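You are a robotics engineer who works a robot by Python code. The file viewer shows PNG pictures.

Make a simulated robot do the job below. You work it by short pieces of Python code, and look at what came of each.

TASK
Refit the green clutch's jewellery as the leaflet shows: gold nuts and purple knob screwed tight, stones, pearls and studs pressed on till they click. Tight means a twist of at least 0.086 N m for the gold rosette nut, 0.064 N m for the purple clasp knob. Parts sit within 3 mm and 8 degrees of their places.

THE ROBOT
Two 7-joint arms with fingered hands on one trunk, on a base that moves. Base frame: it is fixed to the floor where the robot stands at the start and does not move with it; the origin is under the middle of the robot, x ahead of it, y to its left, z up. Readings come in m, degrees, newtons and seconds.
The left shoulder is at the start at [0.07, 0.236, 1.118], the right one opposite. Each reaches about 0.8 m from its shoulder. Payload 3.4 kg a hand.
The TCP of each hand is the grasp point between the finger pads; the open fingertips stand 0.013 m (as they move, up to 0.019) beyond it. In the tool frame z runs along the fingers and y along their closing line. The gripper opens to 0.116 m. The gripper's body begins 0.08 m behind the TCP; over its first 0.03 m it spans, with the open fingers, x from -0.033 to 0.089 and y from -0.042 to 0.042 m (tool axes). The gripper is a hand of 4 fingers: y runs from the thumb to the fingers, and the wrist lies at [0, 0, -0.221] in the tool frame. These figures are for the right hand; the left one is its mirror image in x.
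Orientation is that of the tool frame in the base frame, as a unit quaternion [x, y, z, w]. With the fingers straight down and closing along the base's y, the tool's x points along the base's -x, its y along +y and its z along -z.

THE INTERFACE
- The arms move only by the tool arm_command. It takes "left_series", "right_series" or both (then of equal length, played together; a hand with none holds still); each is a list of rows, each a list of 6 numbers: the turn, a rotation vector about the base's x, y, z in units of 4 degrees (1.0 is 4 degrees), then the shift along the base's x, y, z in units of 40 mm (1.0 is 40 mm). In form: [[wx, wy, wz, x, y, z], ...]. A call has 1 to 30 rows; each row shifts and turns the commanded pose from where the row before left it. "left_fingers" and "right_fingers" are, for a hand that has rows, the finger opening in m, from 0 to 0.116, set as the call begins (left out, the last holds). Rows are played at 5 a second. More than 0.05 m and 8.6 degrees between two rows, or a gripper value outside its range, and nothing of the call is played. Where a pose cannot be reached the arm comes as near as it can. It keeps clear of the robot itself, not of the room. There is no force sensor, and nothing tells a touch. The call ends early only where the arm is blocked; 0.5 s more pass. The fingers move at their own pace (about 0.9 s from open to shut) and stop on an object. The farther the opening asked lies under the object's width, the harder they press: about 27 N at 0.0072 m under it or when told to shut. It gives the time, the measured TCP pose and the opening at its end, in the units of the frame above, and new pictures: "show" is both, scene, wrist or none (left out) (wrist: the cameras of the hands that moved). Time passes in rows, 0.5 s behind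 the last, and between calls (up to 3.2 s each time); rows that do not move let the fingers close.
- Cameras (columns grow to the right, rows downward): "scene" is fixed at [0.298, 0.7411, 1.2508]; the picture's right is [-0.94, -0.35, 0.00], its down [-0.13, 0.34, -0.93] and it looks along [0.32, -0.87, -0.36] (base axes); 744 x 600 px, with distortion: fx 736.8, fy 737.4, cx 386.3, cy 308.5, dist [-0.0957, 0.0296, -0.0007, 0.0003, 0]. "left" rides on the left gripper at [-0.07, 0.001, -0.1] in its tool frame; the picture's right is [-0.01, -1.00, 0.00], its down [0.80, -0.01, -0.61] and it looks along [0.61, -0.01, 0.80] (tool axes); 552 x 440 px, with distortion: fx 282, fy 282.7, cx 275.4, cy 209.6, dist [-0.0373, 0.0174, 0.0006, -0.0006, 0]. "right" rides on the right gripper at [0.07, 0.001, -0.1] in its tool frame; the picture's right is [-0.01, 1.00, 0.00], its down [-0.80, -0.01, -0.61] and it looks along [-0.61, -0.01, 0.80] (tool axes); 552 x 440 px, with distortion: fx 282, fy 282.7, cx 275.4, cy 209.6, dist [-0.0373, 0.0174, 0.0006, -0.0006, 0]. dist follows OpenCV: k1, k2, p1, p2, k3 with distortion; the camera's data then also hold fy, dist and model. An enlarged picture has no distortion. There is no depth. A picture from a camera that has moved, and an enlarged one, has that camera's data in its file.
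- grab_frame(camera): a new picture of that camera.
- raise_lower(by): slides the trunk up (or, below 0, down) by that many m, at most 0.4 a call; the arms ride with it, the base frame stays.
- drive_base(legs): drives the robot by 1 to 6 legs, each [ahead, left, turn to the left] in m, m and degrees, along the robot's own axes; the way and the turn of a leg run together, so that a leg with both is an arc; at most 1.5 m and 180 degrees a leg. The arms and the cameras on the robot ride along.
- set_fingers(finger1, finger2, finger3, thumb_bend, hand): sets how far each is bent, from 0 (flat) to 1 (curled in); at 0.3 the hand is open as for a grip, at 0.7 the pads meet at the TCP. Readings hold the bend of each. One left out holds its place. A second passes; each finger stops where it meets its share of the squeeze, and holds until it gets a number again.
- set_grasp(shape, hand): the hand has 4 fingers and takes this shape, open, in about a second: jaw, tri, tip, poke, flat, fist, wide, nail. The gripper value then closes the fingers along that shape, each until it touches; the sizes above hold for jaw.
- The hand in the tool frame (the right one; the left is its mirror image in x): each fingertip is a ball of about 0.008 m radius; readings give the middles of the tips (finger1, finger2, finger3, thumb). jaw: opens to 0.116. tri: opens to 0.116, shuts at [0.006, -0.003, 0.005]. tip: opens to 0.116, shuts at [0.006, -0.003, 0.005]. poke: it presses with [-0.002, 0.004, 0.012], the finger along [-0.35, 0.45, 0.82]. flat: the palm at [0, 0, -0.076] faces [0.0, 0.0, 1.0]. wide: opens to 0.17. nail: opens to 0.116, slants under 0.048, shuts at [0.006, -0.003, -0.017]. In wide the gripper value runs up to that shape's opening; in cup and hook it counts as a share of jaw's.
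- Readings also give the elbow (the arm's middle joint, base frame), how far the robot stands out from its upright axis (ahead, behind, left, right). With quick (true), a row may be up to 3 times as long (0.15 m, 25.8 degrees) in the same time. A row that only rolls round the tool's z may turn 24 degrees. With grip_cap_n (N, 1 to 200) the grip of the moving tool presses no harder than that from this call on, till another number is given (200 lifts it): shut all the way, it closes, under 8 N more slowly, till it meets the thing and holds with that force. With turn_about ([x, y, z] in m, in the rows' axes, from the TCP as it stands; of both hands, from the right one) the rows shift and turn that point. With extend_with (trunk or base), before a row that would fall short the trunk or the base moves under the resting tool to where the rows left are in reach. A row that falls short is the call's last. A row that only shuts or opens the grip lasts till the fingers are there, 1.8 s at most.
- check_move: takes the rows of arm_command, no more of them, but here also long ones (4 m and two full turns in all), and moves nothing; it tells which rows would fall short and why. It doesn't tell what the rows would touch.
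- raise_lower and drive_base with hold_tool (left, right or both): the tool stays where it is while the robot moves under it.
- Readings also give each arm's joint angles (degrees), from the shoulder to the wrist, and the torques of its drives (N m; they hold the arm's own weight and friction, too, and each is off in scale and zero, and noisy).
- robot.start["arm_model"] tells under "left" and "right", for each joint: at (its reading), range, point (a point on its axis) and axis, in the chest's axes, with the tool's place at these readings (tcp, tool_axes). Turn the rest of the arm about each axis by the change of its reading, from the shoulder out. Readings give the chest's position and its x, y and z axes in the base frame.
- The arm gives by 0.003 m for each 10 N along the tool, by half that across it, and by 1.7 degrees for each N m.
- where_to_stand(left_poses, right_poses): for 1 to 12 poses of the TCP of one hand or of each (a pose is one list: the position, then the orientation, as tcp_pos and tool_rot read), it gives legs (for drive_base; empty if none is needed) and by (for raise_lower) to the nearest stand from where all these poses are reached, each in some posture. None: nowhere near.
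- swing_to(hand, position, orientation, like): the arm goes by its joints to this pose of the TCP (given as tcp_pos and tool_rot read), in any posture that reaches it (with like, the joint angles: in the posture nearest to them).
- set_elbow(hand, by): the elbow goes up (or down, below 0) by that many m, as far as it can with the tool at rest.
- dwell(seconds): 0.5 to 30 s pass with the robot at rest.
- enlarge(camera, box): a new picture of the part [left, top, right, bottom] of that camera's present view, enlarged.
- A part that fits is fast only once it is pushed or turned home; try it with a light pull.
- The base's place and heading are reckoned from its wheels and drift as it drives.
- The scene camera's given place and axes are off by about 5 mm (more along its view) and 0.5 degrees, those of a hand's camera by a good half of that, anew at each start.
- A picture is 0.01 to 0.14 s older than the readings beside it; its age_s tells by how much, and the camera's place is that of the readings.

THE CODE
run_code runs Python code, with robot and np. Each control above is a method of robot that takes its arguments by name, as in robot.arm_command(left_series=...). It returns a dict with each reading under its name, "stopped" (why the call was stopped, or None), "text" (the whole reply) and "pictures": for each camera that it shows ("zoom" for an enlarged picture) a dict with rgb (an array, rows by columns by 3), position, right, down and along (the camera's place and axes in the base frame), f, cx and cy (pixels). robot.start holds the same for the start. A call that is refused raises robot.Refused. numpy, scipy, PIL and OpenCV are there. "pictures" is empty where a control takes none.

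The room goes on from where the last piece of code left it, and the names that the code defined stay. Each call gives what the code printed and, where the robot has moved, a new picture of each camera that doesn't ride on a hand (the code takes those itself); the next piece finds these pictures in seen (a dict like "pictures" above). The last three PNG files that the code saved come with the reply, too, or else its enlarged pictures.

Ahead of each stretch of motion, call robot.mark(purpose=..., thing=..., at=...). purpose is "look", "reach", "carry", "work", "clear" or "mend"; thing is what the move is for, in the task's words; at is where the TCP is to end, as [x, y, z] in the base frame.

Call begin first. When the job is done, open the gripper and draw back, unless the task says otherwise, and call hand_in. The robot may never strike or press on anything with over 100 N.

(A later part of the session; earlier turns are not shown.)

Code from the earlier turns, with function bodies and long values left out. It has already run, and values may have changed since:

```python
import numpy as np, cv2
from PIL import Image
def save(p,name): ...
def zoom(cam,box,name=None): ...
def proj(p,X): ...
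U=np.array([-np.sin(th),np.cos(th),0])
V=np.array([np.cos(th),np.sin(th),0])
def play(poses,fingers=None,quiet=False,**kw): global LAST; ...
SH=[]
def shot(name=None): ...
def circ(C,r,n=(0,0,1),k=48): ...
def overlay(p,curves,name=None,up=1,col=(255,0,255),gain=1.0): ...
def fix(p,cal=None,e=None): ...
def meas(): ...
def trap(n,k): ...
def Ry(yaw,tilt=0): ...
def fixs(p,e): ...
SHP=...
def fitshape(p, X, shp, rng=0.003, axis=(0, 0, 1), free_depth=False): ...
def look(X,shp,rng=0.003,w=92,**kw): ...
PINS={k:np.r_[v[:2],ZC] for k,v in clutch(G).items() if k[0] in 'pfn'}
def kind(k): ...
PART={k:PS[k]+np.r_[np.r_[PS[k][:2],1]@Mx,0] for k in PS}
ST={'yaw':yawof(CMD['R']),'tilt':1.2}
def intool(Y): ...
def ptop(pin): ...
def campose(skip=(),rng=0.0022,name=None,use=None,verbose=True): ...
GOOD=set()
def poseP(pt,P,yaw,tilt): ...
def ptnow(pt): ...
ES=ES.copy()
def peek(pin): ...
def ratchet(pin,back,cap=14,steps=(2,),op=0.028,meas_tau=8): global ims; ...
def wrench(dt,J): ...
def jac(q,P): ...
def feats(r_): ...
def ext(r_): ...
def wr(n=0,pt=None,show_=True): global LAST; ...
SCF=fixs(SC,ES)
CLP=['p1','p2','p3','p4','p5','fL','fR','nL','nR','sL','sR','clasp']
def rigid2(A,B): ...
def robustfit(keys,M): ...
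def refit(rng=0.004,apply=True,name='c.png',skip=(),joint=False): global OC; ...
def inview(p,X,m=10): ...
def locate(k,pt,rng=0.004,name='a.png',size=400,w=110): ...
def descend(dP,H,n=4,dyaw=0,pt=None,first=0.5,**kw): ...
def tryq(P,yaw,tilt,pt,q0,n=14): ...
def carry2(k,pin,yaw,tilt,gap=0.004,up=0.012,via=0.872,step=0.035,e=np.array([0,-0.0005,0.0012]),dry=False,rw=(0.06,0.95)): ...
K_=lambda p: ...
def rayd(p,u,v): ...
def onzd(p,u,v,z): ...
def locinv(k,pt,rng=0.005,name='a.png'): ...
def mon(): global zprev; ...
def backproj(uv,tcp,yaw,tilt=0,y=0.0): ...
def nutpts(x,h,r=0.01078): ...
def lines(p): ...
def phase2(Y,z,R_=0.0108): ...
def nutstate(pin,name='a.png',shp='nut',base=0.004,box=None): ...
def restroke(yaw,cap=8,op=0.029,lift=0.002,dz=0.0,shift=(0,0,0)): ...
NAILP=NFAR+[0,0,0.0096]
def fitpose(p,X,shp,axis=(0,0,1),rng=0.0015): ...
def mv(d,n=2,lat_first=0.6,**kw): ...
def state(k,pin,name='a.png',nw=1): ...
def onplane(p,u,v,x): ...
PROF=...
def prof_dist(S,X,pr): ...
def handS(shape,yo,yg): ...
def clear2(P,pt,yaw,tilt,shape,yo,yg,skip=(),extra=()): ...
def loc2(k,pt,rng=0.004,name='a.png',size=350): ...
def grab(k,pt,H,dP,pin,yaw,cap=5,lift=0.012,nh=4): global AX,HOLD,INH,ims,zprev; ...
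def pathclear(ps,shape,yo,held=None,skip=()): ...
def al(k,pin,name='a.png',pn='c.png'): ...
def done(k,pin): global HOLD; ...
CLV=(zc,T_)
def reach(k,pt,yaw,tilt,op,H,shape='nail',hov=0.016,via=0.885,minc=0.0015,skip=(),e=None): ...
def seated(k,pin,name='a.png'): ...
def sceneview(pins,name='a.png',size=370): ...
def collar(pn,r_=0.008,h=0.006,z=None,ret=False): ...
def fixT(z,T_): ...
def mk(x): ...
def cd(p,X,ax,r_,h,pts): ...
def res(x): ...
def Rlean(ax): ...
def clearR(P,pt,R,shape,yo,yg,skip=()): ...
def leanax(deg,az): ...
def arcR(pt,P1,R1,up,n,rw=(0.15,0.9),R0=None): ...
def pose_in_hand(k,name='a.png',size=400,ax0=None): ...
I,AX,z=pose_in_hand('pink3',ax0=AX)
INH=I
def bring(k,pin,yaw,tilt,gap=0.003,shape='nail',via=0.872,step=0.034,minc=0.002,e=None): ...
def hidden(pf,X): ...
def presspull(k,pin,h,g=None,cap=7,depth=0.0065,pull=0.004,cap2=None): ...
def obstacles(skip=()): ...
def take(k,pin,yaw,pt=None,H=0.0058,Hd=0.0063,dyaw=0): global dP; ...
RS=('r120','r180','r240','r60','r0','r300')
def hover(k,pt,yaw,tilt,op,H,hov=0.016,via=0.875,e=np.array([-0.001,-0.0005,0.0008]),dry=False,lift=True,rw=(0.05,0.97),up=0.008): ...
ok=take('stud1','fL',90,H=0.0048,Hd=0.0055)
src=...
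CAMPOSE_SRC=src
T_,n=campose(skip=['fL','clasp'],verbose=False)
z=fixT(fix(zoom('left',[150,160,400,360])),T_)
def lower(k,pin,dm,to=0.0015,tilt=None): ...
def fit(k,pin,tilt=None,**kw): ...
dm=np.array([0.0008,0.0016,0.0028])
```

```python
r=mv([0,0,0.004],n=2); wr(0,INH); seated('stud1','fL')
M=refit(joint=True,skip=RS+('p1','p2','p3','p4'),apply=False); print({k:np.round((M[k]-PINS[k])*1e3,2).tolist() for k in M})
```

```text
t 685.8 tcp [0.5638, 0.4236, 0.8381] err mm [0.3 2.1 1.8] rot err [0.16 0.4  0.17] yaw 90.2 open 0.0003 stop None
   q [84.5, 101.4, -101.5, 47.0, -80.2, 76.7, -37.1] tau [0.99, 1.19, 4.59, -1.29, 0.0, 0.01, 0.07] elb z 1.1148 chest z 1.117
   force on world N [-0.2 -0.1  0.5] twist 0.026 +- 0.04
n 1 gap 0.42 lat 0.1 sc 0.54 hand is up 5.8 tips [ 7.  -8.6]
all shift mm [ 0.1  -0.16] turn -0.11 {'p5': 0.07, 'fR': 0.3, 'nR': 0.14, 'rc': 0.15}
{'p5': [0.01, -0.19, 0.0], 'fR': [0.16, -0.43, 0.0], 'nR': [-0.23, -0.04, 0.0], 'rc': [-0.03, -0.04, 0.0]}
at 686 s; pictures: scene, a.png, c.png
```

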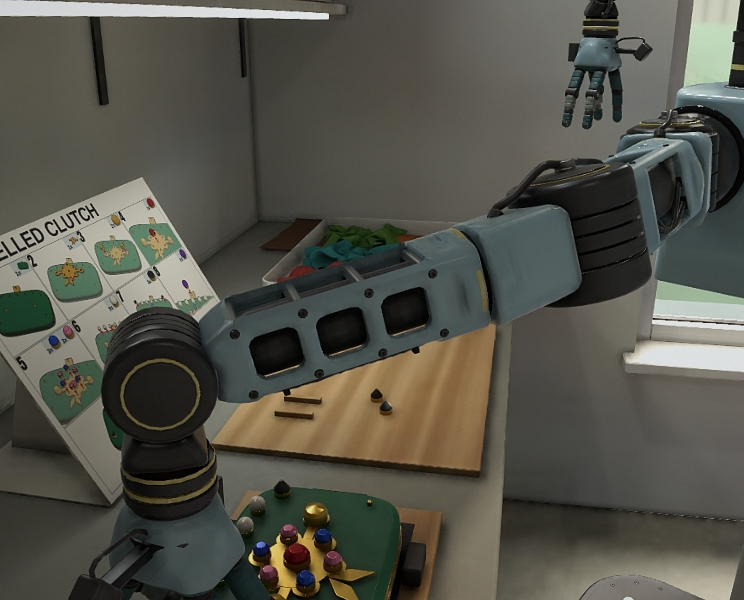

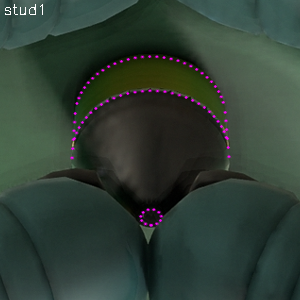

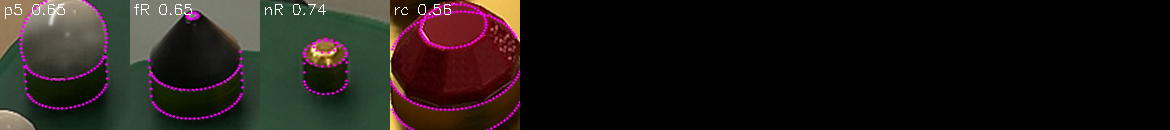

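```python
done('stud1','fL')
dP=reach('stud3',NAILP,125,-4,0.022,0.005,hov=0.018,via=0.885,skip=['petal','stud1'],minc=0.002)
if dP is not None: M=refit(joint=True,skip=RS); print({k:np.round((M[k]-PINS[k])*1e3,2).tolist() for k in M}); print(clear2(PART['stud3']+[0,0,0.0048],NAILP,125,-4,'nail',0.019,0.011,skip=['stud3']))
```

```text
rows 14 clear (0.0129, 'clutch', 1)
t 689.8 tcp [0.5756, -0.024, 0.8045] err mm [ 0.  -0.1  1. ] rot err [-0.15  0.21  0.34] yaw 125.3 open 0.0214 stop None
   q [76.2, 90.4, -94.2, 126.2, -100.6, 79.5, 90.6] tau [4.15, 1.53, 4.82, 0.19, -0.09, 0.14, -0.05] elb z 1.1082 chest z 1.1176
stud3 moved [ 2.4 -1.4  0. ] sc 0.61 pinch-part [-0.2  1.1 22.1] in tool [ -2.5  -0.4 -22. ] (reading dz -1.9 size dz 0.6 )
all shift mm [-0.06 -0.09] turn 0.02 {'p1': 0.27, 'p2': 0.17, 'p3': 0.12, 'p4': 0.05, 'p5': 0.12, 'fR': 0.41, 'nR': 0.24, 'rc': 0.22}
{'p1': [-0.04, 0.26, 0.0], 'p2': [-0.04, 0.16, 0.0], 'p3': [-0.04, 0.11, 0.0], 'p4': [0.01, 0.05, 0.0], 'p5': [0.06, -0.1, 0.0], 'fR': [0.19, -0.37, 0.0], 'nR': [-0.23, 0.09, 0.0], 'rc': [0.08, -0.2, -0.0]}
(np.float64(0.017979264004008063), 'stud2')
at 690 s; pictures: scene, a.png, c.png
```

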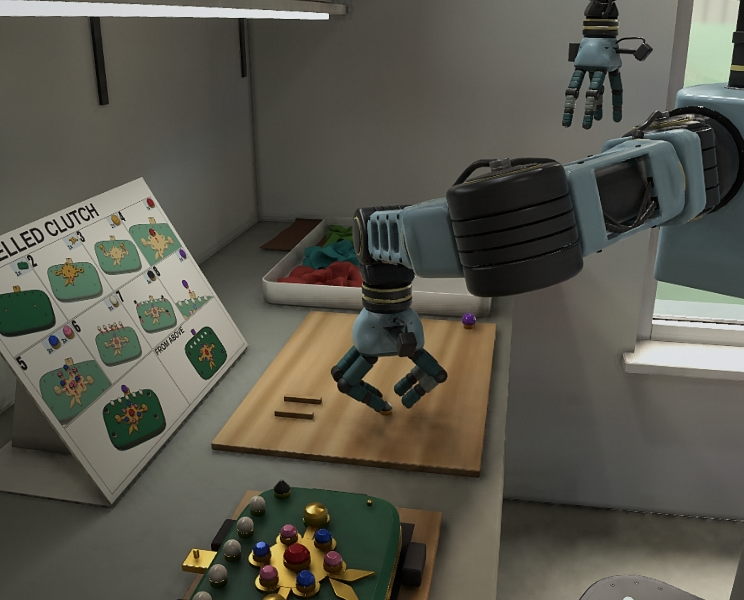

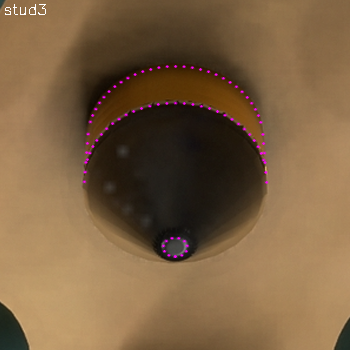

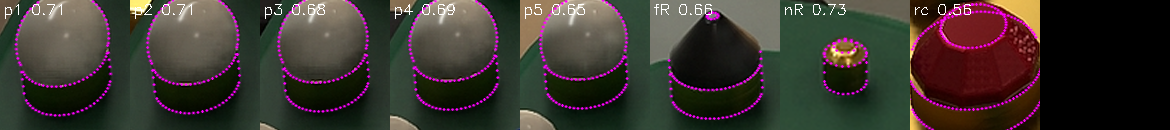

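```python
EC=np.array([-0.0008,0.001,0.0014])
ok=take('stud3','nL',140,H=0.0048,Hd=0.0055); print(ok)
if ok and np.hypot(*(AX-Ry(0,-0.5).T@[0,0,1])[:2])<0.08: dm=bring('stud3','nL',140,-4)
```

```text
stud3 moved [-0.5 -0.7  0. ] sc 0.6 pinch-part [-0.9  1.4  5.4] in tool [-2.  -0.1 -5.3] (reading dz -1.2 size dz -0.1 )
tips [[19.0, 11.1, -16.9], [19.1, -11.0, -17.5]]
stud3 moved [-1.2  0.4  0. ] sc 0.59 pinch-part [-0.6  0.6  6.8] in tool [-1.2  0.2 -6.7] (reading dz -0.6 size dz 0.1 )
   t 692.5 drift None [  6.8 -18.2  11.1 -16.9 -11.  -17.5  -6.1 -18. ]
   t 693.4 drift (np.float64(-0.14), np.float64(-0.07), 0.692) [  6.6 -18.9  11.1 -16.9 -11.  -17.5  -6.1 -18. ]
stud3 in tool [20.42  0.31  0.79] axis in tool (deg x,y) [ 0.5 -0.3] world lean [ 2.9 -3.3] score 0.71 first score 0.6
slip [0.48 0.07 1.66]
True
rows 18 clear (0.0066, 'clutch', 18)
t 697.6 tcp [0.4612, 0.4019, 0.8423] err mm [-0.9  1.6  1.7] rot err [-0.19  0.09  0.24] yaw 140.2 open 0.0006 stop None
   q [87.2, 124.1, -99.7, 74.4, -89.0, 80.3, 18.7] tau [-2.92, 0.67, 5.23, -0.74, -0.08, 0.06, 0.11] elb z 1.1209 chest z 1.1192
[[19.0, 11.1, -16.9], [19.1, -11.0, -17.5]]
cam corr mm [-0.49 -0.79 -1.32] mrad [ 0.   0.4 -0.3] pins {'nutB': 0.44, 'blue3': 0.29, 'pearl5': 0.05}
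in hand change [ 0.29 -0.14 -0.02] sc 0.56 | part - pin top [-1.4  -0.67  2.03] free [-3.38  0.89  5.66]
at 698 s; pictures: scene, b.png, c.png, a.png
```

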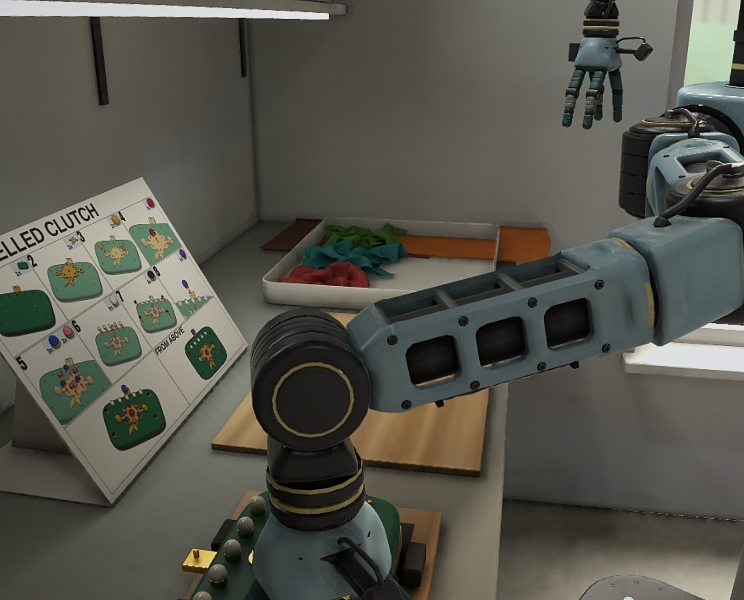

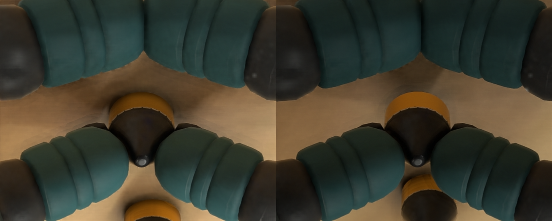

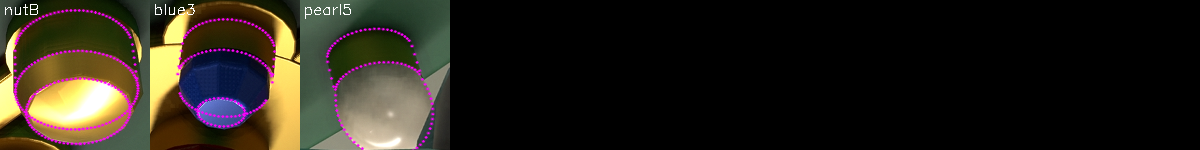

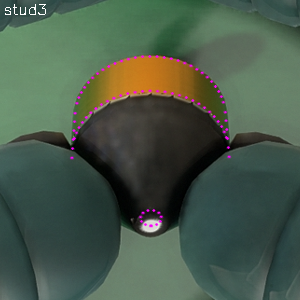

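```python
u,v=proj(SCF,PINS['fR']+[0,0,0.006]); 
tp,Rt=meas(); Y,sc,z=look(tp+Rt@INH,SHP['spike'],rng=0.002,w=110)
for ha in (0.0158,0.0162,0.0166,0.017):
    shp=[('front',0.008,0,1),('front',0.008,0.006,1),('side',0.008,0,0.0075),('full',0.001,ha,1)]; out=[]
    for dz in (0,0.001,0.002,0.003):
        d=Y-z['position']; Yq,scq=fitshape(z,Y+d*dz/d[2],shp,0.0005); out.append(round(scq,3))
    print(ha,out)
shp=[('front',0.008,0,1),('front',0.008,0.006,1),('side',0.008,0,0.0075)]; print([round(fitshape(z,Y+d*dz/d[2],shp,0.0005)[1],3) for dz in (-0.001,0,0.001,0.002,0.003,0.004)])
```

```text
0.0158 [np.float64(0.557), np.float64(0.581), np.float64(0.612), np.float64(0.651)]
0.0162 [np.float64(0.568), np.float64(0.615), np.float64(0.649), np.float64(0.663)]
0.0166 [np.float64(0.606), np.float64(0.635), np.float64(0.645), np.float64(0.654)]
0.017 [np.float64(0.611), np.float64(0.624), np.float64(0.64), np.float64(0.623)]
[np.float64(0.558), np.float64(0.589), np.float64(0.613), np.float64(0.635), np.float64(0.646), np.float64(0.642)]
at 698 s; pictures: 2335_zoom.png
```

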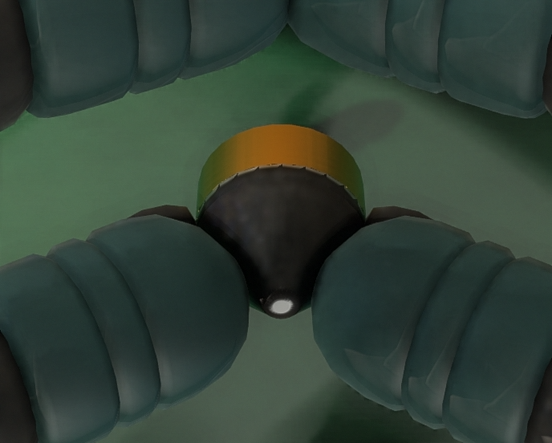

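```python
SHP['spike']=[('front',0.008,0,1),('front',0.008,0.006,1),('side',0.008,0,0.0075),('full',0.001,0.0163,0.7)]
d=Y-z['position']; INH=intool(Y+d*0.0023/d[2]); print(INH); dm=np.array([-0.00265,0.0003,0.0043])
gap=fit('stud3','nL',cap=7,cap2=3,depth=0.006,pull=0.0065)
```

```text
[ 0.0188  0.0002 -0.0014]
n 1 part-seat mm [ 0.35 -0.35  0.04] lean [ 3.  -2.8] sc 0.7 | on axis gap 1.29 lat -0.08 | in hand change [ 1.01 -0.04  1.52] | hand says [-0.37  0.2   1.62]
   tips [[19.0, 11.1, -16.9], [19.1, -11.0, -17.5]]
   force on world N [-1.1  0.3 -0.2] twist 0.024 +- 0.04
pressed:
n 1 part-seat mm [ 1.7  -1.01 -1.32] lean [0.  0.1] sc 0.65 | on axis gap 1.2 lat 0.25 | in hand change [ 0.8  -0.49 -0.15] | hand says [ 0.76 -0.87 -1.42]
   tips [[18.8, 10.2, -18.3], [19.1, -11.0, -17.5]]
   force on world N [-2.8 -0.9 -7.8] twist -0.04 +- 0.04
pulled:
   force on world N [-0.6  0.1  1.3] twist 0.011 +- 0.04
n 2 gap -0.08 lat 0.15 sc 0.65 hand is up 6.6 tips [ 7.5 -7.5]
at 702 s; pictures: scene, b.png, a.png
```

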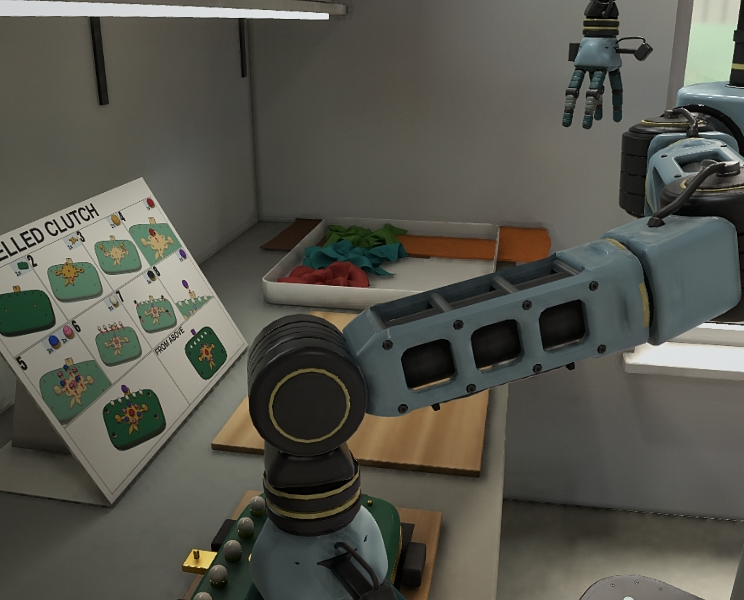

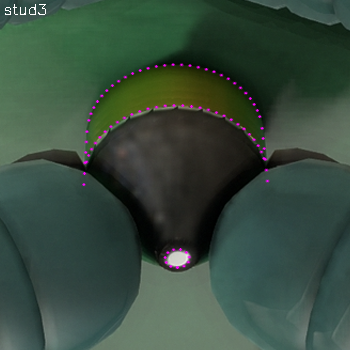

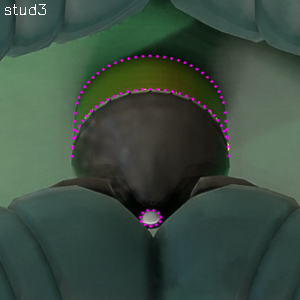

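```python
done('stud3','nL'); save(SH[-1]['full'],'b.png')
dP=reach('stud2',NAILP,170,-4,0.022,0.005,hov=0.018,via=0.885,skip=['petal','stud3'],minc=0.002)
if dP is not None: M=refit(joint=True,skip=RS); print({k:np.round((M[k]-PINS[k])*1e3,2).tolist() for k in M})
```

```text
rows 14 clear (0.0134, 'clutch', 1)
t 705.0 tcp [0.5899, -0.0615, 0.8053] err mm [-0.5  1.6  1.8] rot err [0.15 0.36 0.13] yaw 170.1 open 0.0222 stop None
   q [75.6, 82.3, -92.1, 121.5, -97.2, 80.0, 138.0] tau [4.87, 0.97, 5.08, 0.49, 0.03, 0.14, 0.1] elb z 1.0986 chest z 1.1167
stud2 moved [1.6 0.2 0. ] sc 0.62 pinch-part [-1.1  1.3 21.4] in tool [ -2.9  -1.1 -21.3] (reading dz 0.3 size dz 0.1 )
all shift mm [-0.52  0.5 ] turn 0.1 {'p1': 0.22, 'p2': 0.14, 'p3': 0.08, 'p4': 0.05, 'p5': 0.12, 'fR': 0.47, 'nR': 0.14, 'rc': 0.05}
{'p1': [-0.06, 0.21, 0.0], 'p2': [-0.05, 0.13, 0.0], 'p3': [-0.02, 0.08, 0.0], 'p4': [-0.03, 0.04, 0.0], 'p5': [0.04, -0.12, 0.0], 'fR': [0.19, -0.44, 0.0], 'nR': [-0.1, 0.1, 0.0], 'rc': [0.05, 0.0, -0.0]}
at 705 s; pictures: scene, b.png, a.png, c.png
```

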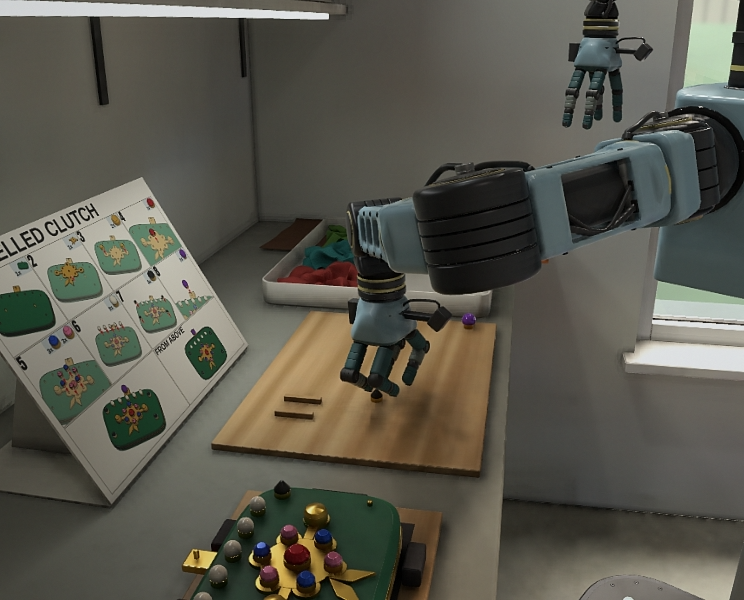

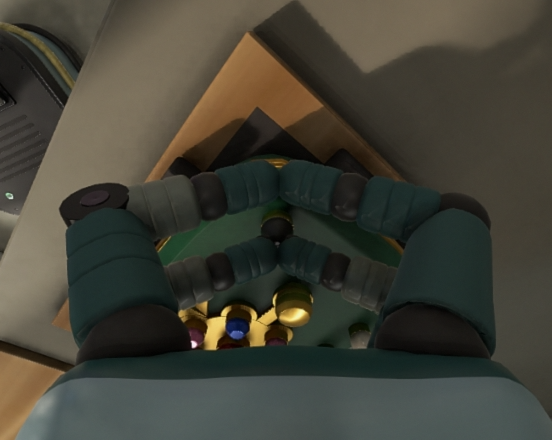

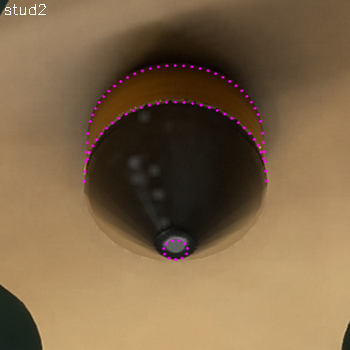

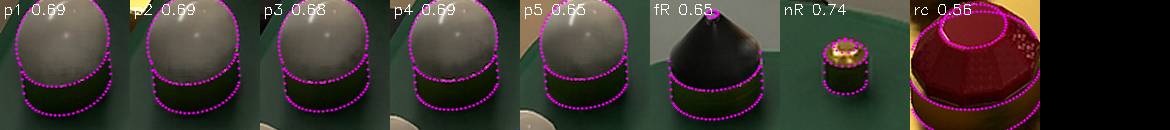

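```python
SHP['spike']=[('front',0.008,0,1),('front',0.008,0.006,1),('side',0.008,0,0.0075),('full',0.001,0.016,0.7)]
ok=take('stud2','nR',215,H=0.0045,Hd=0.0053); print(ok)
if ok and np.hypot(*(AX-Ry(0,-2).T@[0,0,1])[:2])<0.09: dm=bring('stud2','nR',215,-3,via=0.865)
```

```text
stud2 moved [ 2.  -0.2  0. ] sc 0.58 pinch-part [-0.6  0.4  6.4] in tool [-1.1 -0.3 -6.3] (reading dz -0.8 size dz -0.5 )
tips [[18.6, 11.1, -16.5], [19.2, -10.7, -17.7]]
stud2 moved [-3.3 -2.1  0. ] sc 0.58 pinch-part [ 0.6 -0.2  5.3] in tool [ 0.2  0.2 -5.4] (reading dz 0.4 size dz -0.7 )
   t 707.6 drift None [  5.9 -18.3  11.1 -16.5 -10.7 -17.7  -6.1 -17.3]
   t 708.5 drift (np.float64(-0.53), np.float64(-2.38), 0.2) [  5.9 -18.3  11.1 -16.5 -10.7 -17.7  -6.1 -17.3]
stud2 in tool [18.61  0.24 -1.28] axis in tool (deg x,y) [-1.5  0.4] world lean [ 2.5 -0.7] score 0.71 first score 0.65
slip [ 0.12 -0.01  0.96]
True
rows 13 clear (0.0066, 'clutch', 13)
t 711.7 tcp [0.4956, 0.1902, 0.8386] err mm [-0.5  1.1  0.5] rot err [-0.19  0.18  0.06] yaw -144.9 open 0.0 stop None
   q [83.1, 130.1, -97.6, 118.2, -89.9, 79.0, 130.8] tau [-1.52, 0.91, 5.13, -0.12, 0.0, 0.11, 0.05] elb z 1.1341 chest z 1.1193
[[18.6, 11.1, -16.5], [19.4, -9.8, -16.9]]
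cam corr mm [ 1.92 -1.11  0.24] mrad [-0.1 -0.3 -0.3] pins {'nutA': 0.24}
in hand change [-0.17  0.4   0.01] sc 0.65 | part - pin top [-0.17 -0.54  1.98] free [ 0.08 -0.35  1.54]
at 712 s; pictures: scene, b.png, c.png, a.png
```

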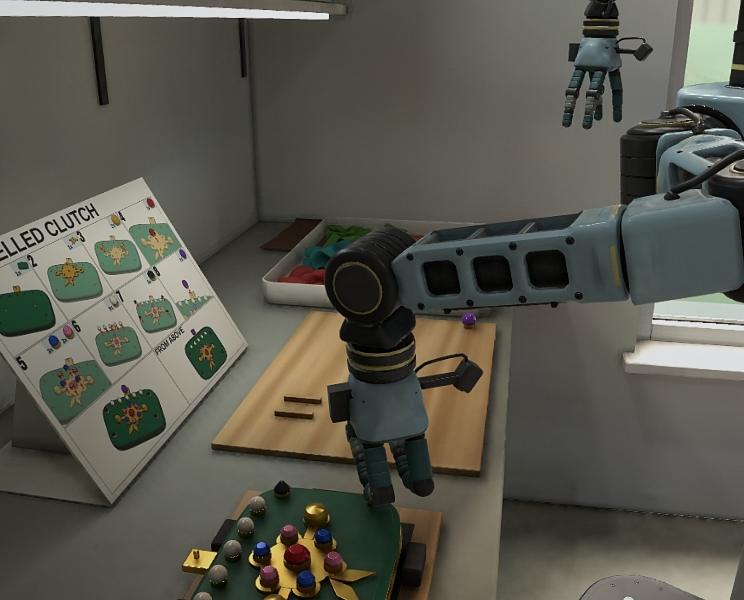

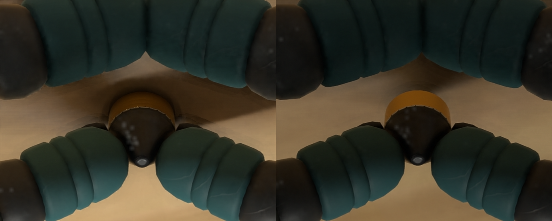

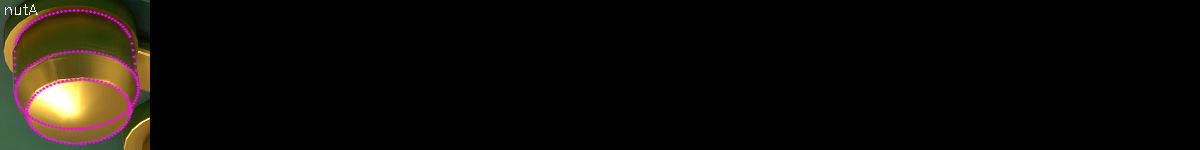

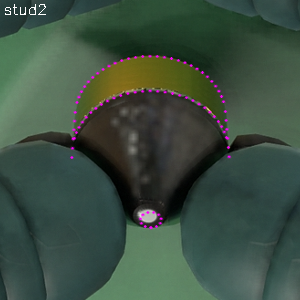

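```python
dm[:2]=[0,-0.0003]
gap=fit('stud2','nR',cap=7,cap2=3,depth=0.006,pull=0.0065)
```

```text
n 1 part-seat mm [ 2.55  2.05 -1.34] lean [-5.5 -4.2] sc 0.66 | on axis gap 2.3 lat 0.24 | in hand change [3.   0.16 2.3 ] | hand says [0.11 0.54 1.12]
   tips [[18.5, 10.1, -17.1], [19.4, -9.8, -16.9]]
   force on world N [-1.6 -0.3  1. ] twist 0.024 +- 0.04
NOT PRESSED
at 713 s; pictures: scene, a.png
```

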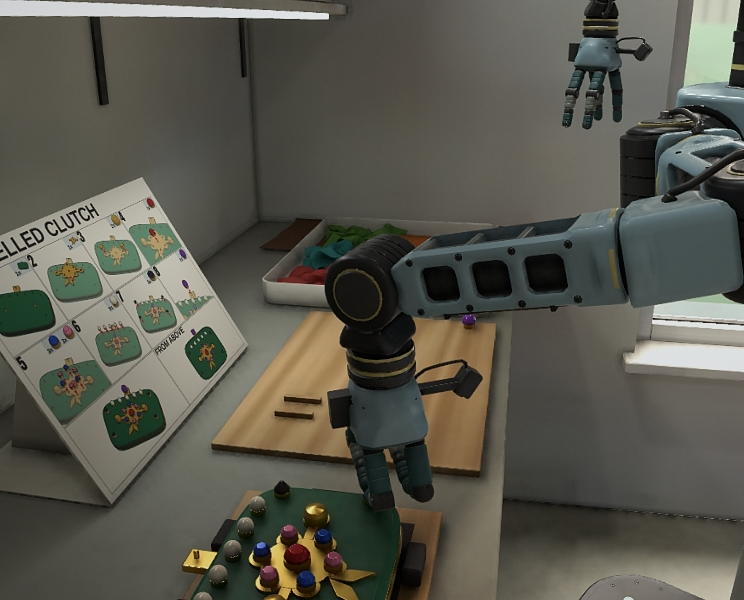

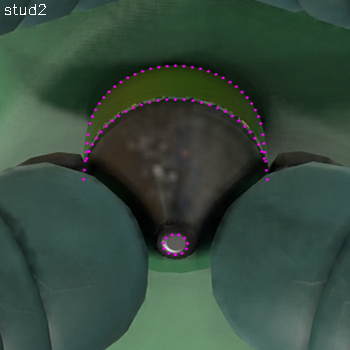

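```python
zs=fixs(zoom('scene',[320,455,444,555]),ES); overlay(zs,[circ(PINS['nR'],0.008),circ(PINS['nR']+[0,0,0.006],0.008)],'b.png',gain=2.0)
M=refit(joint=True,skip=RS+('nR',),apply=False,name=None)
shot(); T_,n=campose(skip=['nR','clasp']); z=fixT(fix(zoom('left',[150,160,400,360])),T_)
overlay(z,[circ(PINS['nR'],0.008),circ(PINS['nR']+[0,0,0.006],0.008),circ(PINS['p5'],0.007),circ(PINS['fR'],0.008),circ(PINS['r240']+[0,0,0.006],0.008),circ(PINS['sR']+[0,0,0.0167],0.0087)],'a.png',up=2,gain=1.2);
```

```text
all shift mm [-0.01 -0.04] turn 0.03 {'p1': 0.23, 'p2': 0.12, 'p3': 0.09, 'p4': 0.05, 'p5': 0.13, 'fR': 0.5, 'rc': 0.18}
cam corr mm [ 0.17 -0.1   0.09] mrad [-0.  -0.1 -0.1] pins {'nutA': 0.04}
at 713 s; pictures: b.png, a.png
```

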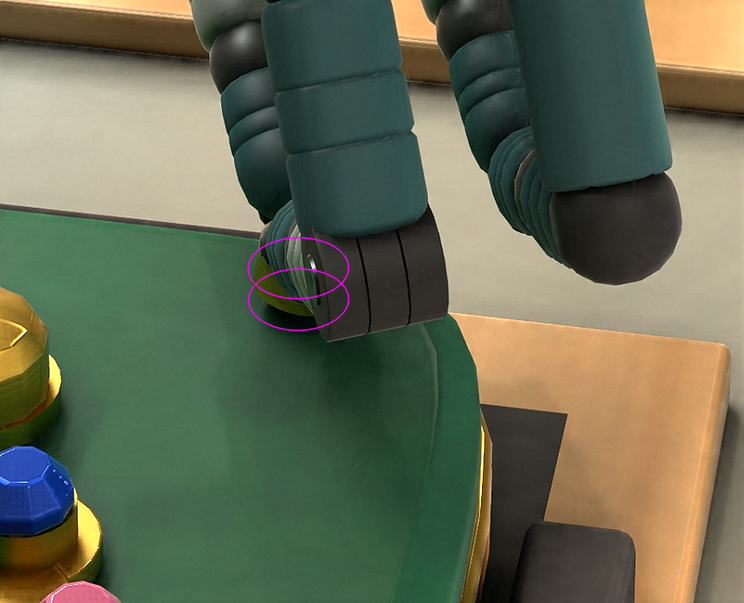

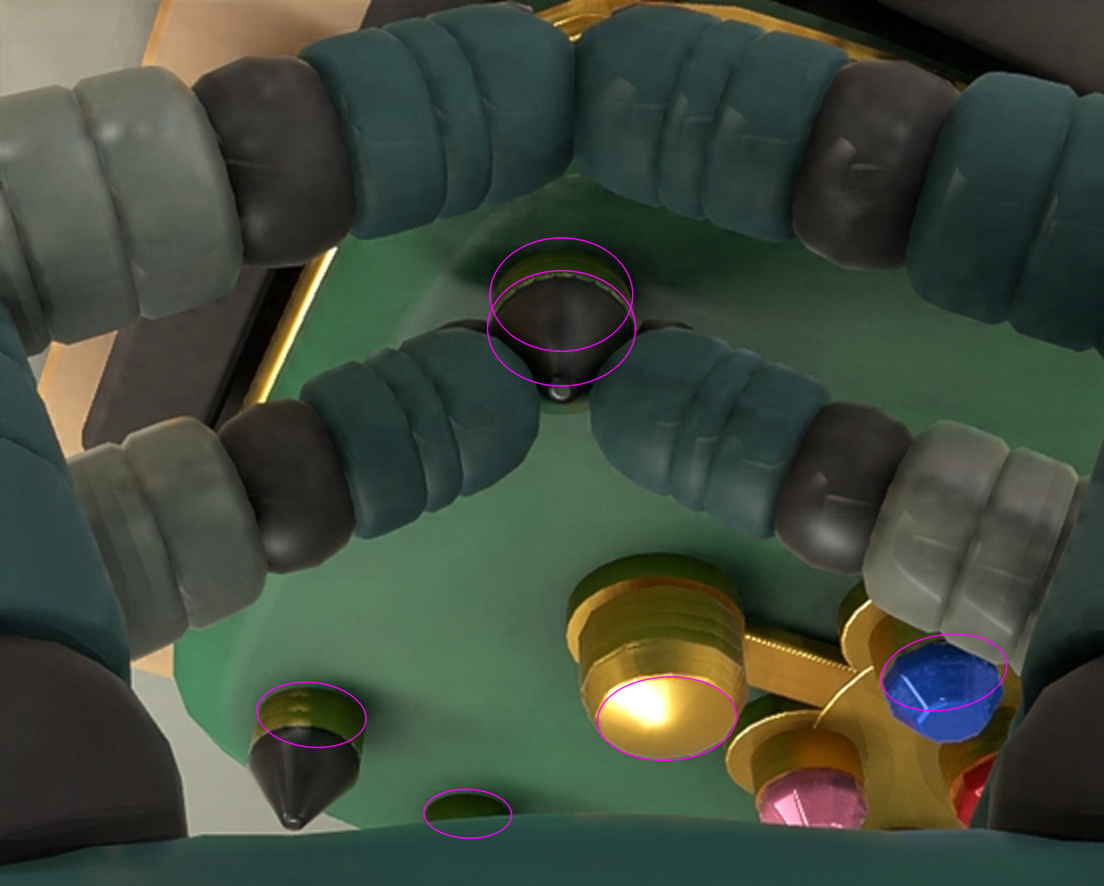

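```python
r=mv([0.0013*np.cos(np.radians(35)),0.0013*np.sin(np.radians(35)),-0.0008],n=1)
g,h=state('stud2','nR',nw=1)
zs=fixs(zoom('scene',[320,455,444,555]),ES); overlay(zs,[circ(PINS['nR'],0.008),circ(PINS['nR']+[0,0,0.006],0.008)],'b.png',gain=2.0);
```

```text
t 713.4 tcp [0.4965, 0.1917, 0.8337] err mm [-0.7  1.6  2.5] rot err [-0.19  0.18  0.06] yaw -144.9 open 0.0 stop None
   q [82.9, 129.6, -98.6, 117.7, -90.2, 77.9, 130.7] tau [-2.07, -0.02, 5.53, -0.04, 0.16, 0.13, -0.01] elb z 1.1351 chest z 1.1193
n 1 part-seat mm [ 2.77  2.23 -1.66] lean [-4.1 -3.3] sc 0.65 | on axis gap 2.54 lat 0.1 | in hand change [2.7  0.12 2.25] | hand says [0.6  0.86 0.74]
   tips [[18.5, 10.1, -17.1], [19.4, -9.8, -16.9]]
   force on world N [ 0.  -0.2 -0.6] twist -0.008 +- 0.028
at 714 s; pictures: scene, a.png, b.png
```

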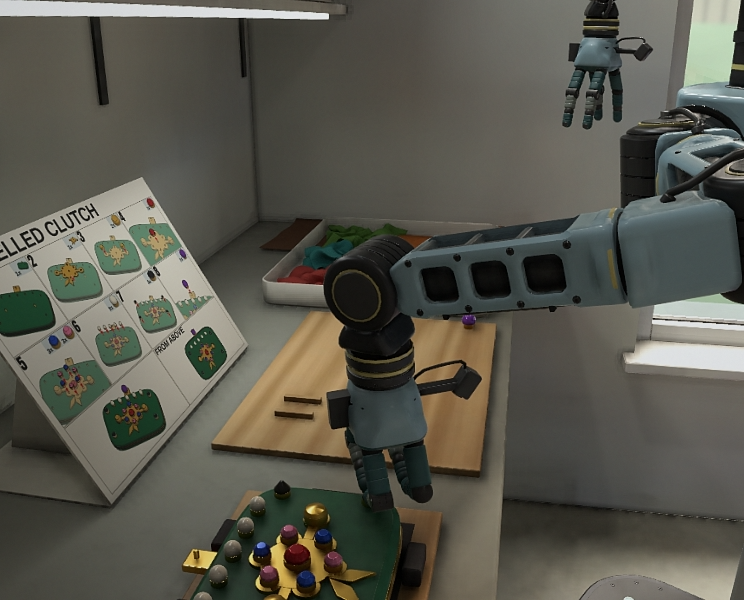

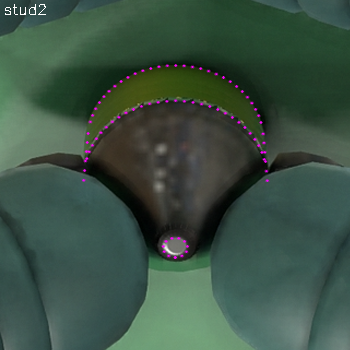

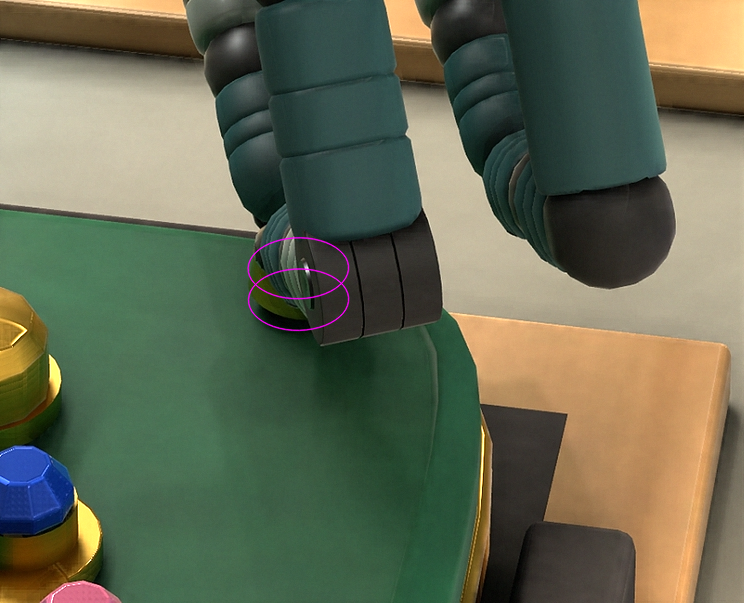

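```python
gap=presspull('stud2','nR',0.0023,np.array([-0.0005,-0.0003]),cap=7,cap2=3,depth=0.006,pull=0.0065)
```

```text
pressed:
n 1 part-seat mm [ 1.06  1.24 -0.81] lean [-1.4 -1.1] sc 0.63 | on axis gap 0.82 lat 0.37 | in hand change [ 0.45  0.15 -0.91] | hand says [ 0.58  1.08 -1.7 ]
   tips [[18.6, 9.3, -17.5], [18.5, -10.8, -18.7]]
   force on world N [-0.9 -1.5 -9. ] twist -0.042 +- 0.04
pulled:
   force on world N [-0.1  0.2 -0.6] twist -0.012 +- 0.04
n 2 gap 1.13 lat 0.4 sc 0.57 hand is up 4.9 tips [ 6.6 -7.5]
at 716 s; pictures: scene, b.png, a.png
```

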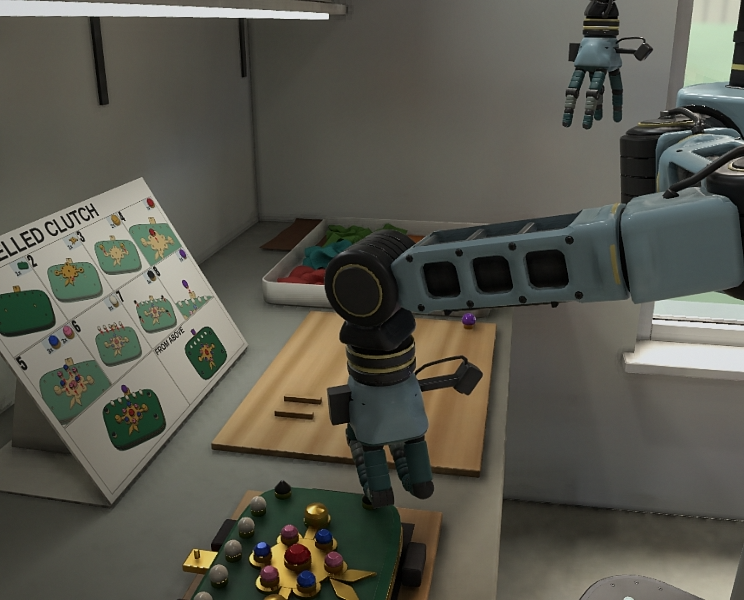

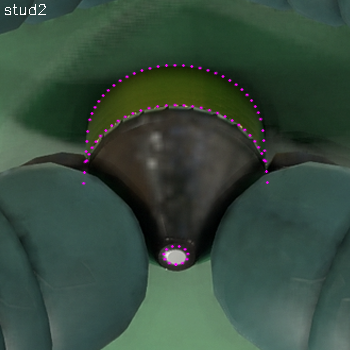

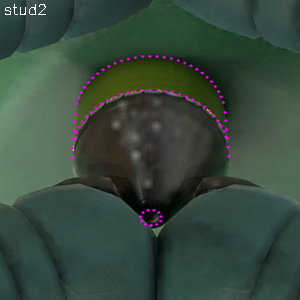

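```python
M=refit(joint=True,skip=RS+('nR',),name=None)
zs=fixs(zoom('scene',[335,470,415,535]),ES); overlay(zs,[circ(PINS['nR'],0.008)[::2],circ(PINS['nR']+[0,0,0.006],0.008)],'b.png',gain=2.4)
Image.fromarray(np.hstack([collar('nR',0.008),collar('fR',0.008)])).save('a.png')
```

```text
all shift mm [-0.32 -0.37] turn -0.07 {'p1': 0.27, 'p2': 0.19, 'p3': 0.12, 'p4': 0.08, 'p5': 0.11, 'fR': 0.43, 'rc': 0.09}
at 716 s; pictures: b.png, a.png
```

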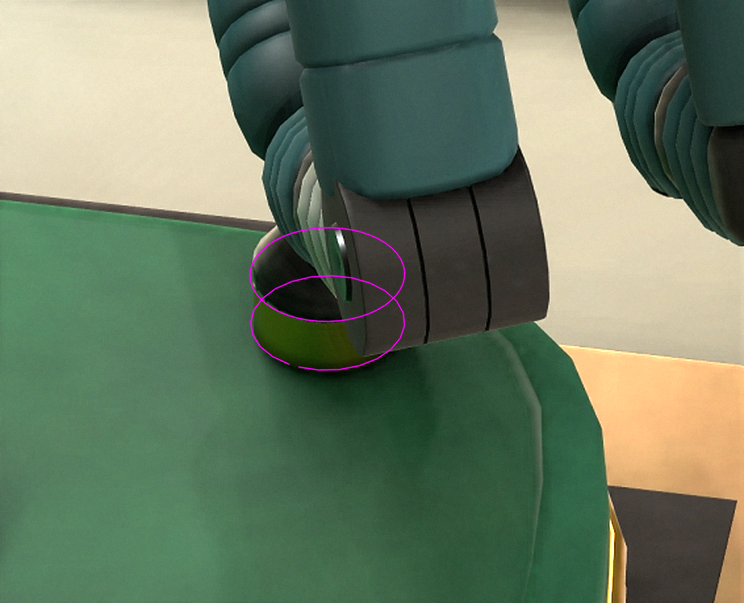

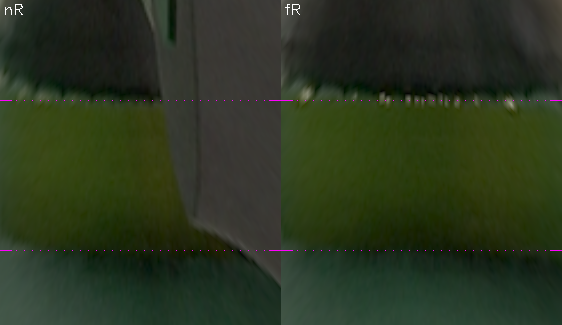

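```python
done('stud2','nR')
print('clasp' in CLP, PINS['clasp'], PINS['p3'], (PINS['clasp']-PINS['p3'])@V,(PINS['clasp']-PINS['p3'])@U)
zs=fixs(zoom('scene',[165,520,265,600]),ES); overlay(zs,[circ(ptop('clasp'),0.0015),circ(PINS['clasp'],0.0025)],'a.png',gain=1.2,up=1.5)
overlay(CLV[0],[],'b.png',gain=1.6);
zk=fixs(zoom('scene',[449,303,489,335]),ES); save(zk,'c.png')
```

```text
True [0.6253 0.3185 0.8257] [0.5917 0.3123 0.8318] 0.034173467663446075 0.00012821940694151583
at 716 s; pictures: a.png, b.png, c.png
```

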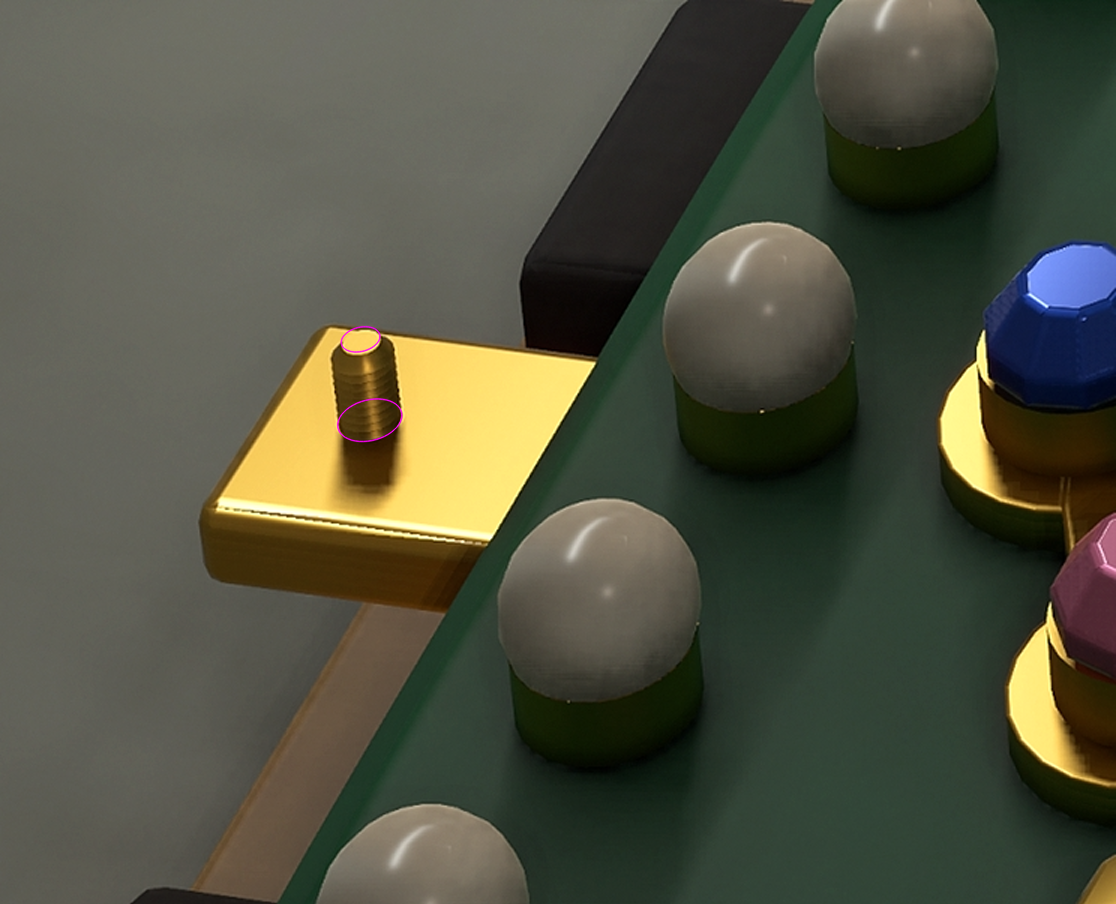

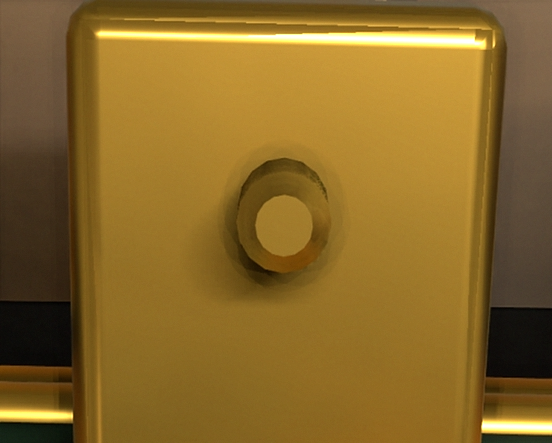

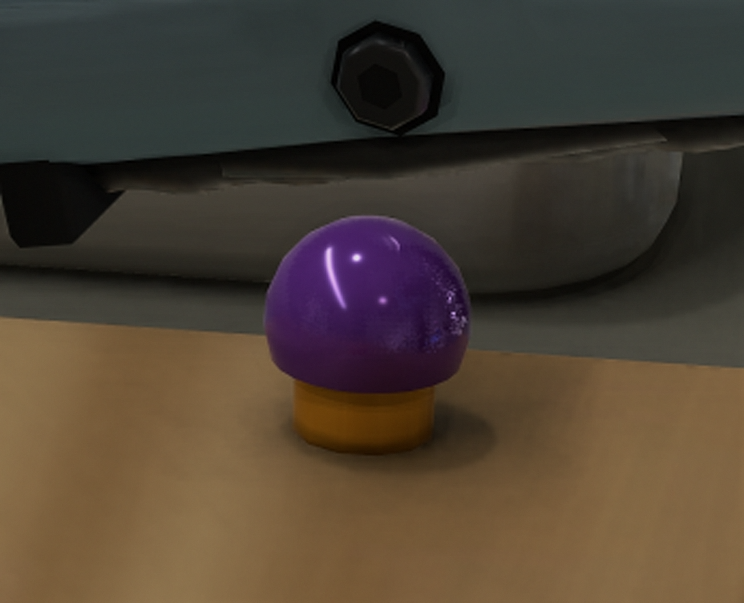

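```python
C=PINS['clasp']+[0,0,0.0126]
def cl(P,pt,yaw,tilt,yfar,yfree):
    p,R=poseP(pt,P,yaw,tilt); S=[]
    for x,y in ((0.019,yfar),(-0.019,yfree)):
        for sg in(-1,1):
            L=[(0,dy,-0.0172-dy*0.6,.008+dy*0.035) for dy in np.arange(0,0.043,0.003)]+[(dx,dy,-0.0086,.001) for dx in(-.0045,0,.0045) for dy in(-.002,.002)]
            S+=[(x+dx,sg*(y+dy),z,r_) for dx,dy,z,r_ in L]
    H=np.array(S); S=p+H[:,:3]@R.T; out=[]
    for k,X,r_,h in obstacles(['purple','clasp']):
        if np.linalg.norm((X-P)[:2])>0.1: continue
        if k.startswith('pearl'): d=np.min(np.linalg.norm(S-X-[0,0,0.009],axis=1)-0.0074-H[:,3])
        else: d=np.min(prof_dist(S,X,PROF[kind(k)] if k in PART else [(0,0),(r_,0),(r_,h),(0,h)])-H[:,3])
        out.append((round(float(d)*1e3,1),k))
    return min(out)
for tilt in (-8,-18,-22):
    for nm,up,yf,yr in (('grip seated',0.001,0.0143,0.006),('grip start',0.0033,0.0143,0.006),('open low',0.001,0.018,0.018),('open up5',0.006,0.018,0.018)):
        print(tilt,nm,[(y,cl(C+[0,0,up],NAILP,y,tilt,yf,yr)[0]) for y in range(-60,275,15)])
```

```text
-8 grip seated [(-60, 2.5), (-45, 6.3), (-30, 7.1), (-15, 9.7), (0, 15.2), (15, 17.8), (30, 11.9), (45, 7.9), (60, 8.2), (75, 4.1), (90, 1.5), (105, 2.2), (120, 4.8), (135, -1.2), (150, -0.6), (165, -0.0), (180, -4.0), (195, -3.8), (210, -3.2), (225, -1.2), (240, -1.1), (255, 2.0), (270, 3.0)]
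-8 grip start [(-60, 4.3), (-45, 7.7), (-30, 9.1), (-15, 11.4), (0, 16.5), (15, 19.0), (30, 13.5), (45, 9.9), (60, 9.5), (75, 5.7), (90, 3.5), (105, 4.1), (120, 6.8), (135, 0.6), (150, 1.1), (165, 1.3), (180, -1.8), (195, -1.6), (210, -1.3), (225, 0.6), (240, 0.8), (255, 3.4), (270, 4.7)]
-8 open low [(-60, 1.1), (-45, 5.5), (-30, 5.3), (-15, 8.4), (0, 14.4), (15, 17.2), (30, 10.8), (45, 6.3), (60, 6.4), (75, 2.9), (90, -0.2), (105, 0.4), (120, -2.7), (135, 0.4), (150, -0.1), (165, -3.8), (180, -1.2), (195, 1.9), (210, -2.8), (225, -2.1), (240, 4.3), (255, -2.6), (270, 0.4)]
-8 open up5 [(-60, 4.9), (-45, 8.4), (-30, 9.7), (-15, 12.1), (0, 17.2), (15, 19.6), (30, 14.2), (45, 10.6), (60, 10.2), (75, 6.4), (90, 4.1), (105, 4.6), (120, 2.1), (135, 4.1), (150, 3.2), (165, 1.0), (180, 2.8), (195, 5.3), (210, 2.0), (225, 1.9), (240, 6.7), (255, 2.2), (270, 3.9)]
-18 grip seated [(-60, 0.7), (-45, 4.0), (-30, 6.3), (-15, 7.2), (0, 12.1), (15, 14.7), (30, 9.0), (45, 6.4), (60, 5.9), (75, 2.0), (90, 0.5), (105, 2.7), (120, 7.0), (135, 5.7), (150, 6.1), (165, 3.6), (180, 1.7), (195, 1.9), (210, 1.8), (225, 5.7), (240, 5.8), (255, 6.5), (270, 3.8)]
-18 grip start [(-60, 2.7), (-45, 5.6), (-30, 8.3), (-15, 9.1), (0, 13.6), (15, 16.0), (30, 10.8), (45, 8.4), (60, 7.3), (75, 3.9), (90, 2.6), (105, 4.5), (120, 8.4), (135, 7.7), (150, 8.1), (165, 5.6), (180, 3.9), (195, 4.1), (210, 4.0), (225, 7.8), (240, 7.9), (255, 8.5), (270, 5.4)]
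-18 open low [(-60, -0.7), (-45, 3.4), (-30, 4.5), (-15, 5.9), (0, 11.5), (15, 14.3), (30, 8.0), (45, 4.8), (60, 5.4), (75, 0.8), (90, -1.2), (105, 0.9), (120, 4.4), (135, 4.8), (150, 2.9), (165, 1.4), (180, 4.4), (195, 6.3), (210, 2.5), (225, 1.9), (240, 5.1), (255, 4.7), (270, 2.2)]
-18 open up5 [(-60, 3.5), (-45, 6.6), (-30, 9.0), (-15, 10.0), (0, 14.7), (15, 17.0), (30, 11.7), (45, 9.2), (60, 8.4), (75, 4.7), (90, 3.3), (105, 4.8), (120, 7.5), (135, 9.2), (150, 7.4), (165, 6.4), (180, 8.9), (195, 10.0), (210, 7.2), (225, 6.7), (240, 9.4), (255, 7.8), (270, 5.6)]
-22 grip seated [(-60, -0.0), (-45, 3.1), (-30, 6.0), (-15, 6.1), (0, 10.8), (15, 13.4), (30, 7.8), (45, 5.8), (60, 4.9), (75, 1.1), (90, 0.1), (105, 2.9), (120, 6.8), (135, 6.1), (150, 9.0), (165, 5.4), (180, 4.0), (195, 4.1), (210, 4.0), (225, 7.9), (240, 6.8), (255, 5.6), (270, 4.2)]
-22 grip start [(-60, 2.0), (-45, 4.7), (-30, 8.0), (-15, 8.1), (0, 12.4), (15, 14.8), (30, 9.6), (45, 7.8), (60, 6.4), (75, 3.0), (90, 2.2), (105, 4.6), (120, 8.8), (135, 8.1), (150, 11.0), (165, 7.4), (180, 6.2), (195, 6.3), (210, 6.2), (225, 9.7), (240, 8.7), (255, 7.6), (270, 5.7)]
-22 open low [(-60, -1.4), (-45, 2.5), (-30, 4.2), (-15, 4.9), (0, 10.3), (15, 13.0), (30, 6.8), (45, 4.2), (60, 4.5), (75, -0.0), (90, -1.5), (105, 1.1), (120, 5.7), (135, 4.4), (150, 4.5), (165, 3.5), (180, 6.8), (195, 8.1), (210, 4.6), (225, 3.7), (240, 4.9), (255, 4.2), (270, 2.5)]
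-22 open up5 [(-60, 2.9), (-45, 5.8), (-30, 8.6), (-15, 9.1), (0, 13.5), (15, 15.9), (30, 10.7), (45, 8.6), (60, 7.6), (75, 4.1), (90, 3.0), (105, 4.8), (120, 7.7), (135, 8.7), (150, 9.2), (165, 8.5), (180, 11.2), (195, 12.0), (210, 9.3), (225, 8.7), (240, 9.2), (255, 8.0), (270, 5.8)]
at 716 s; pictures: none, as the robot has not moved
```

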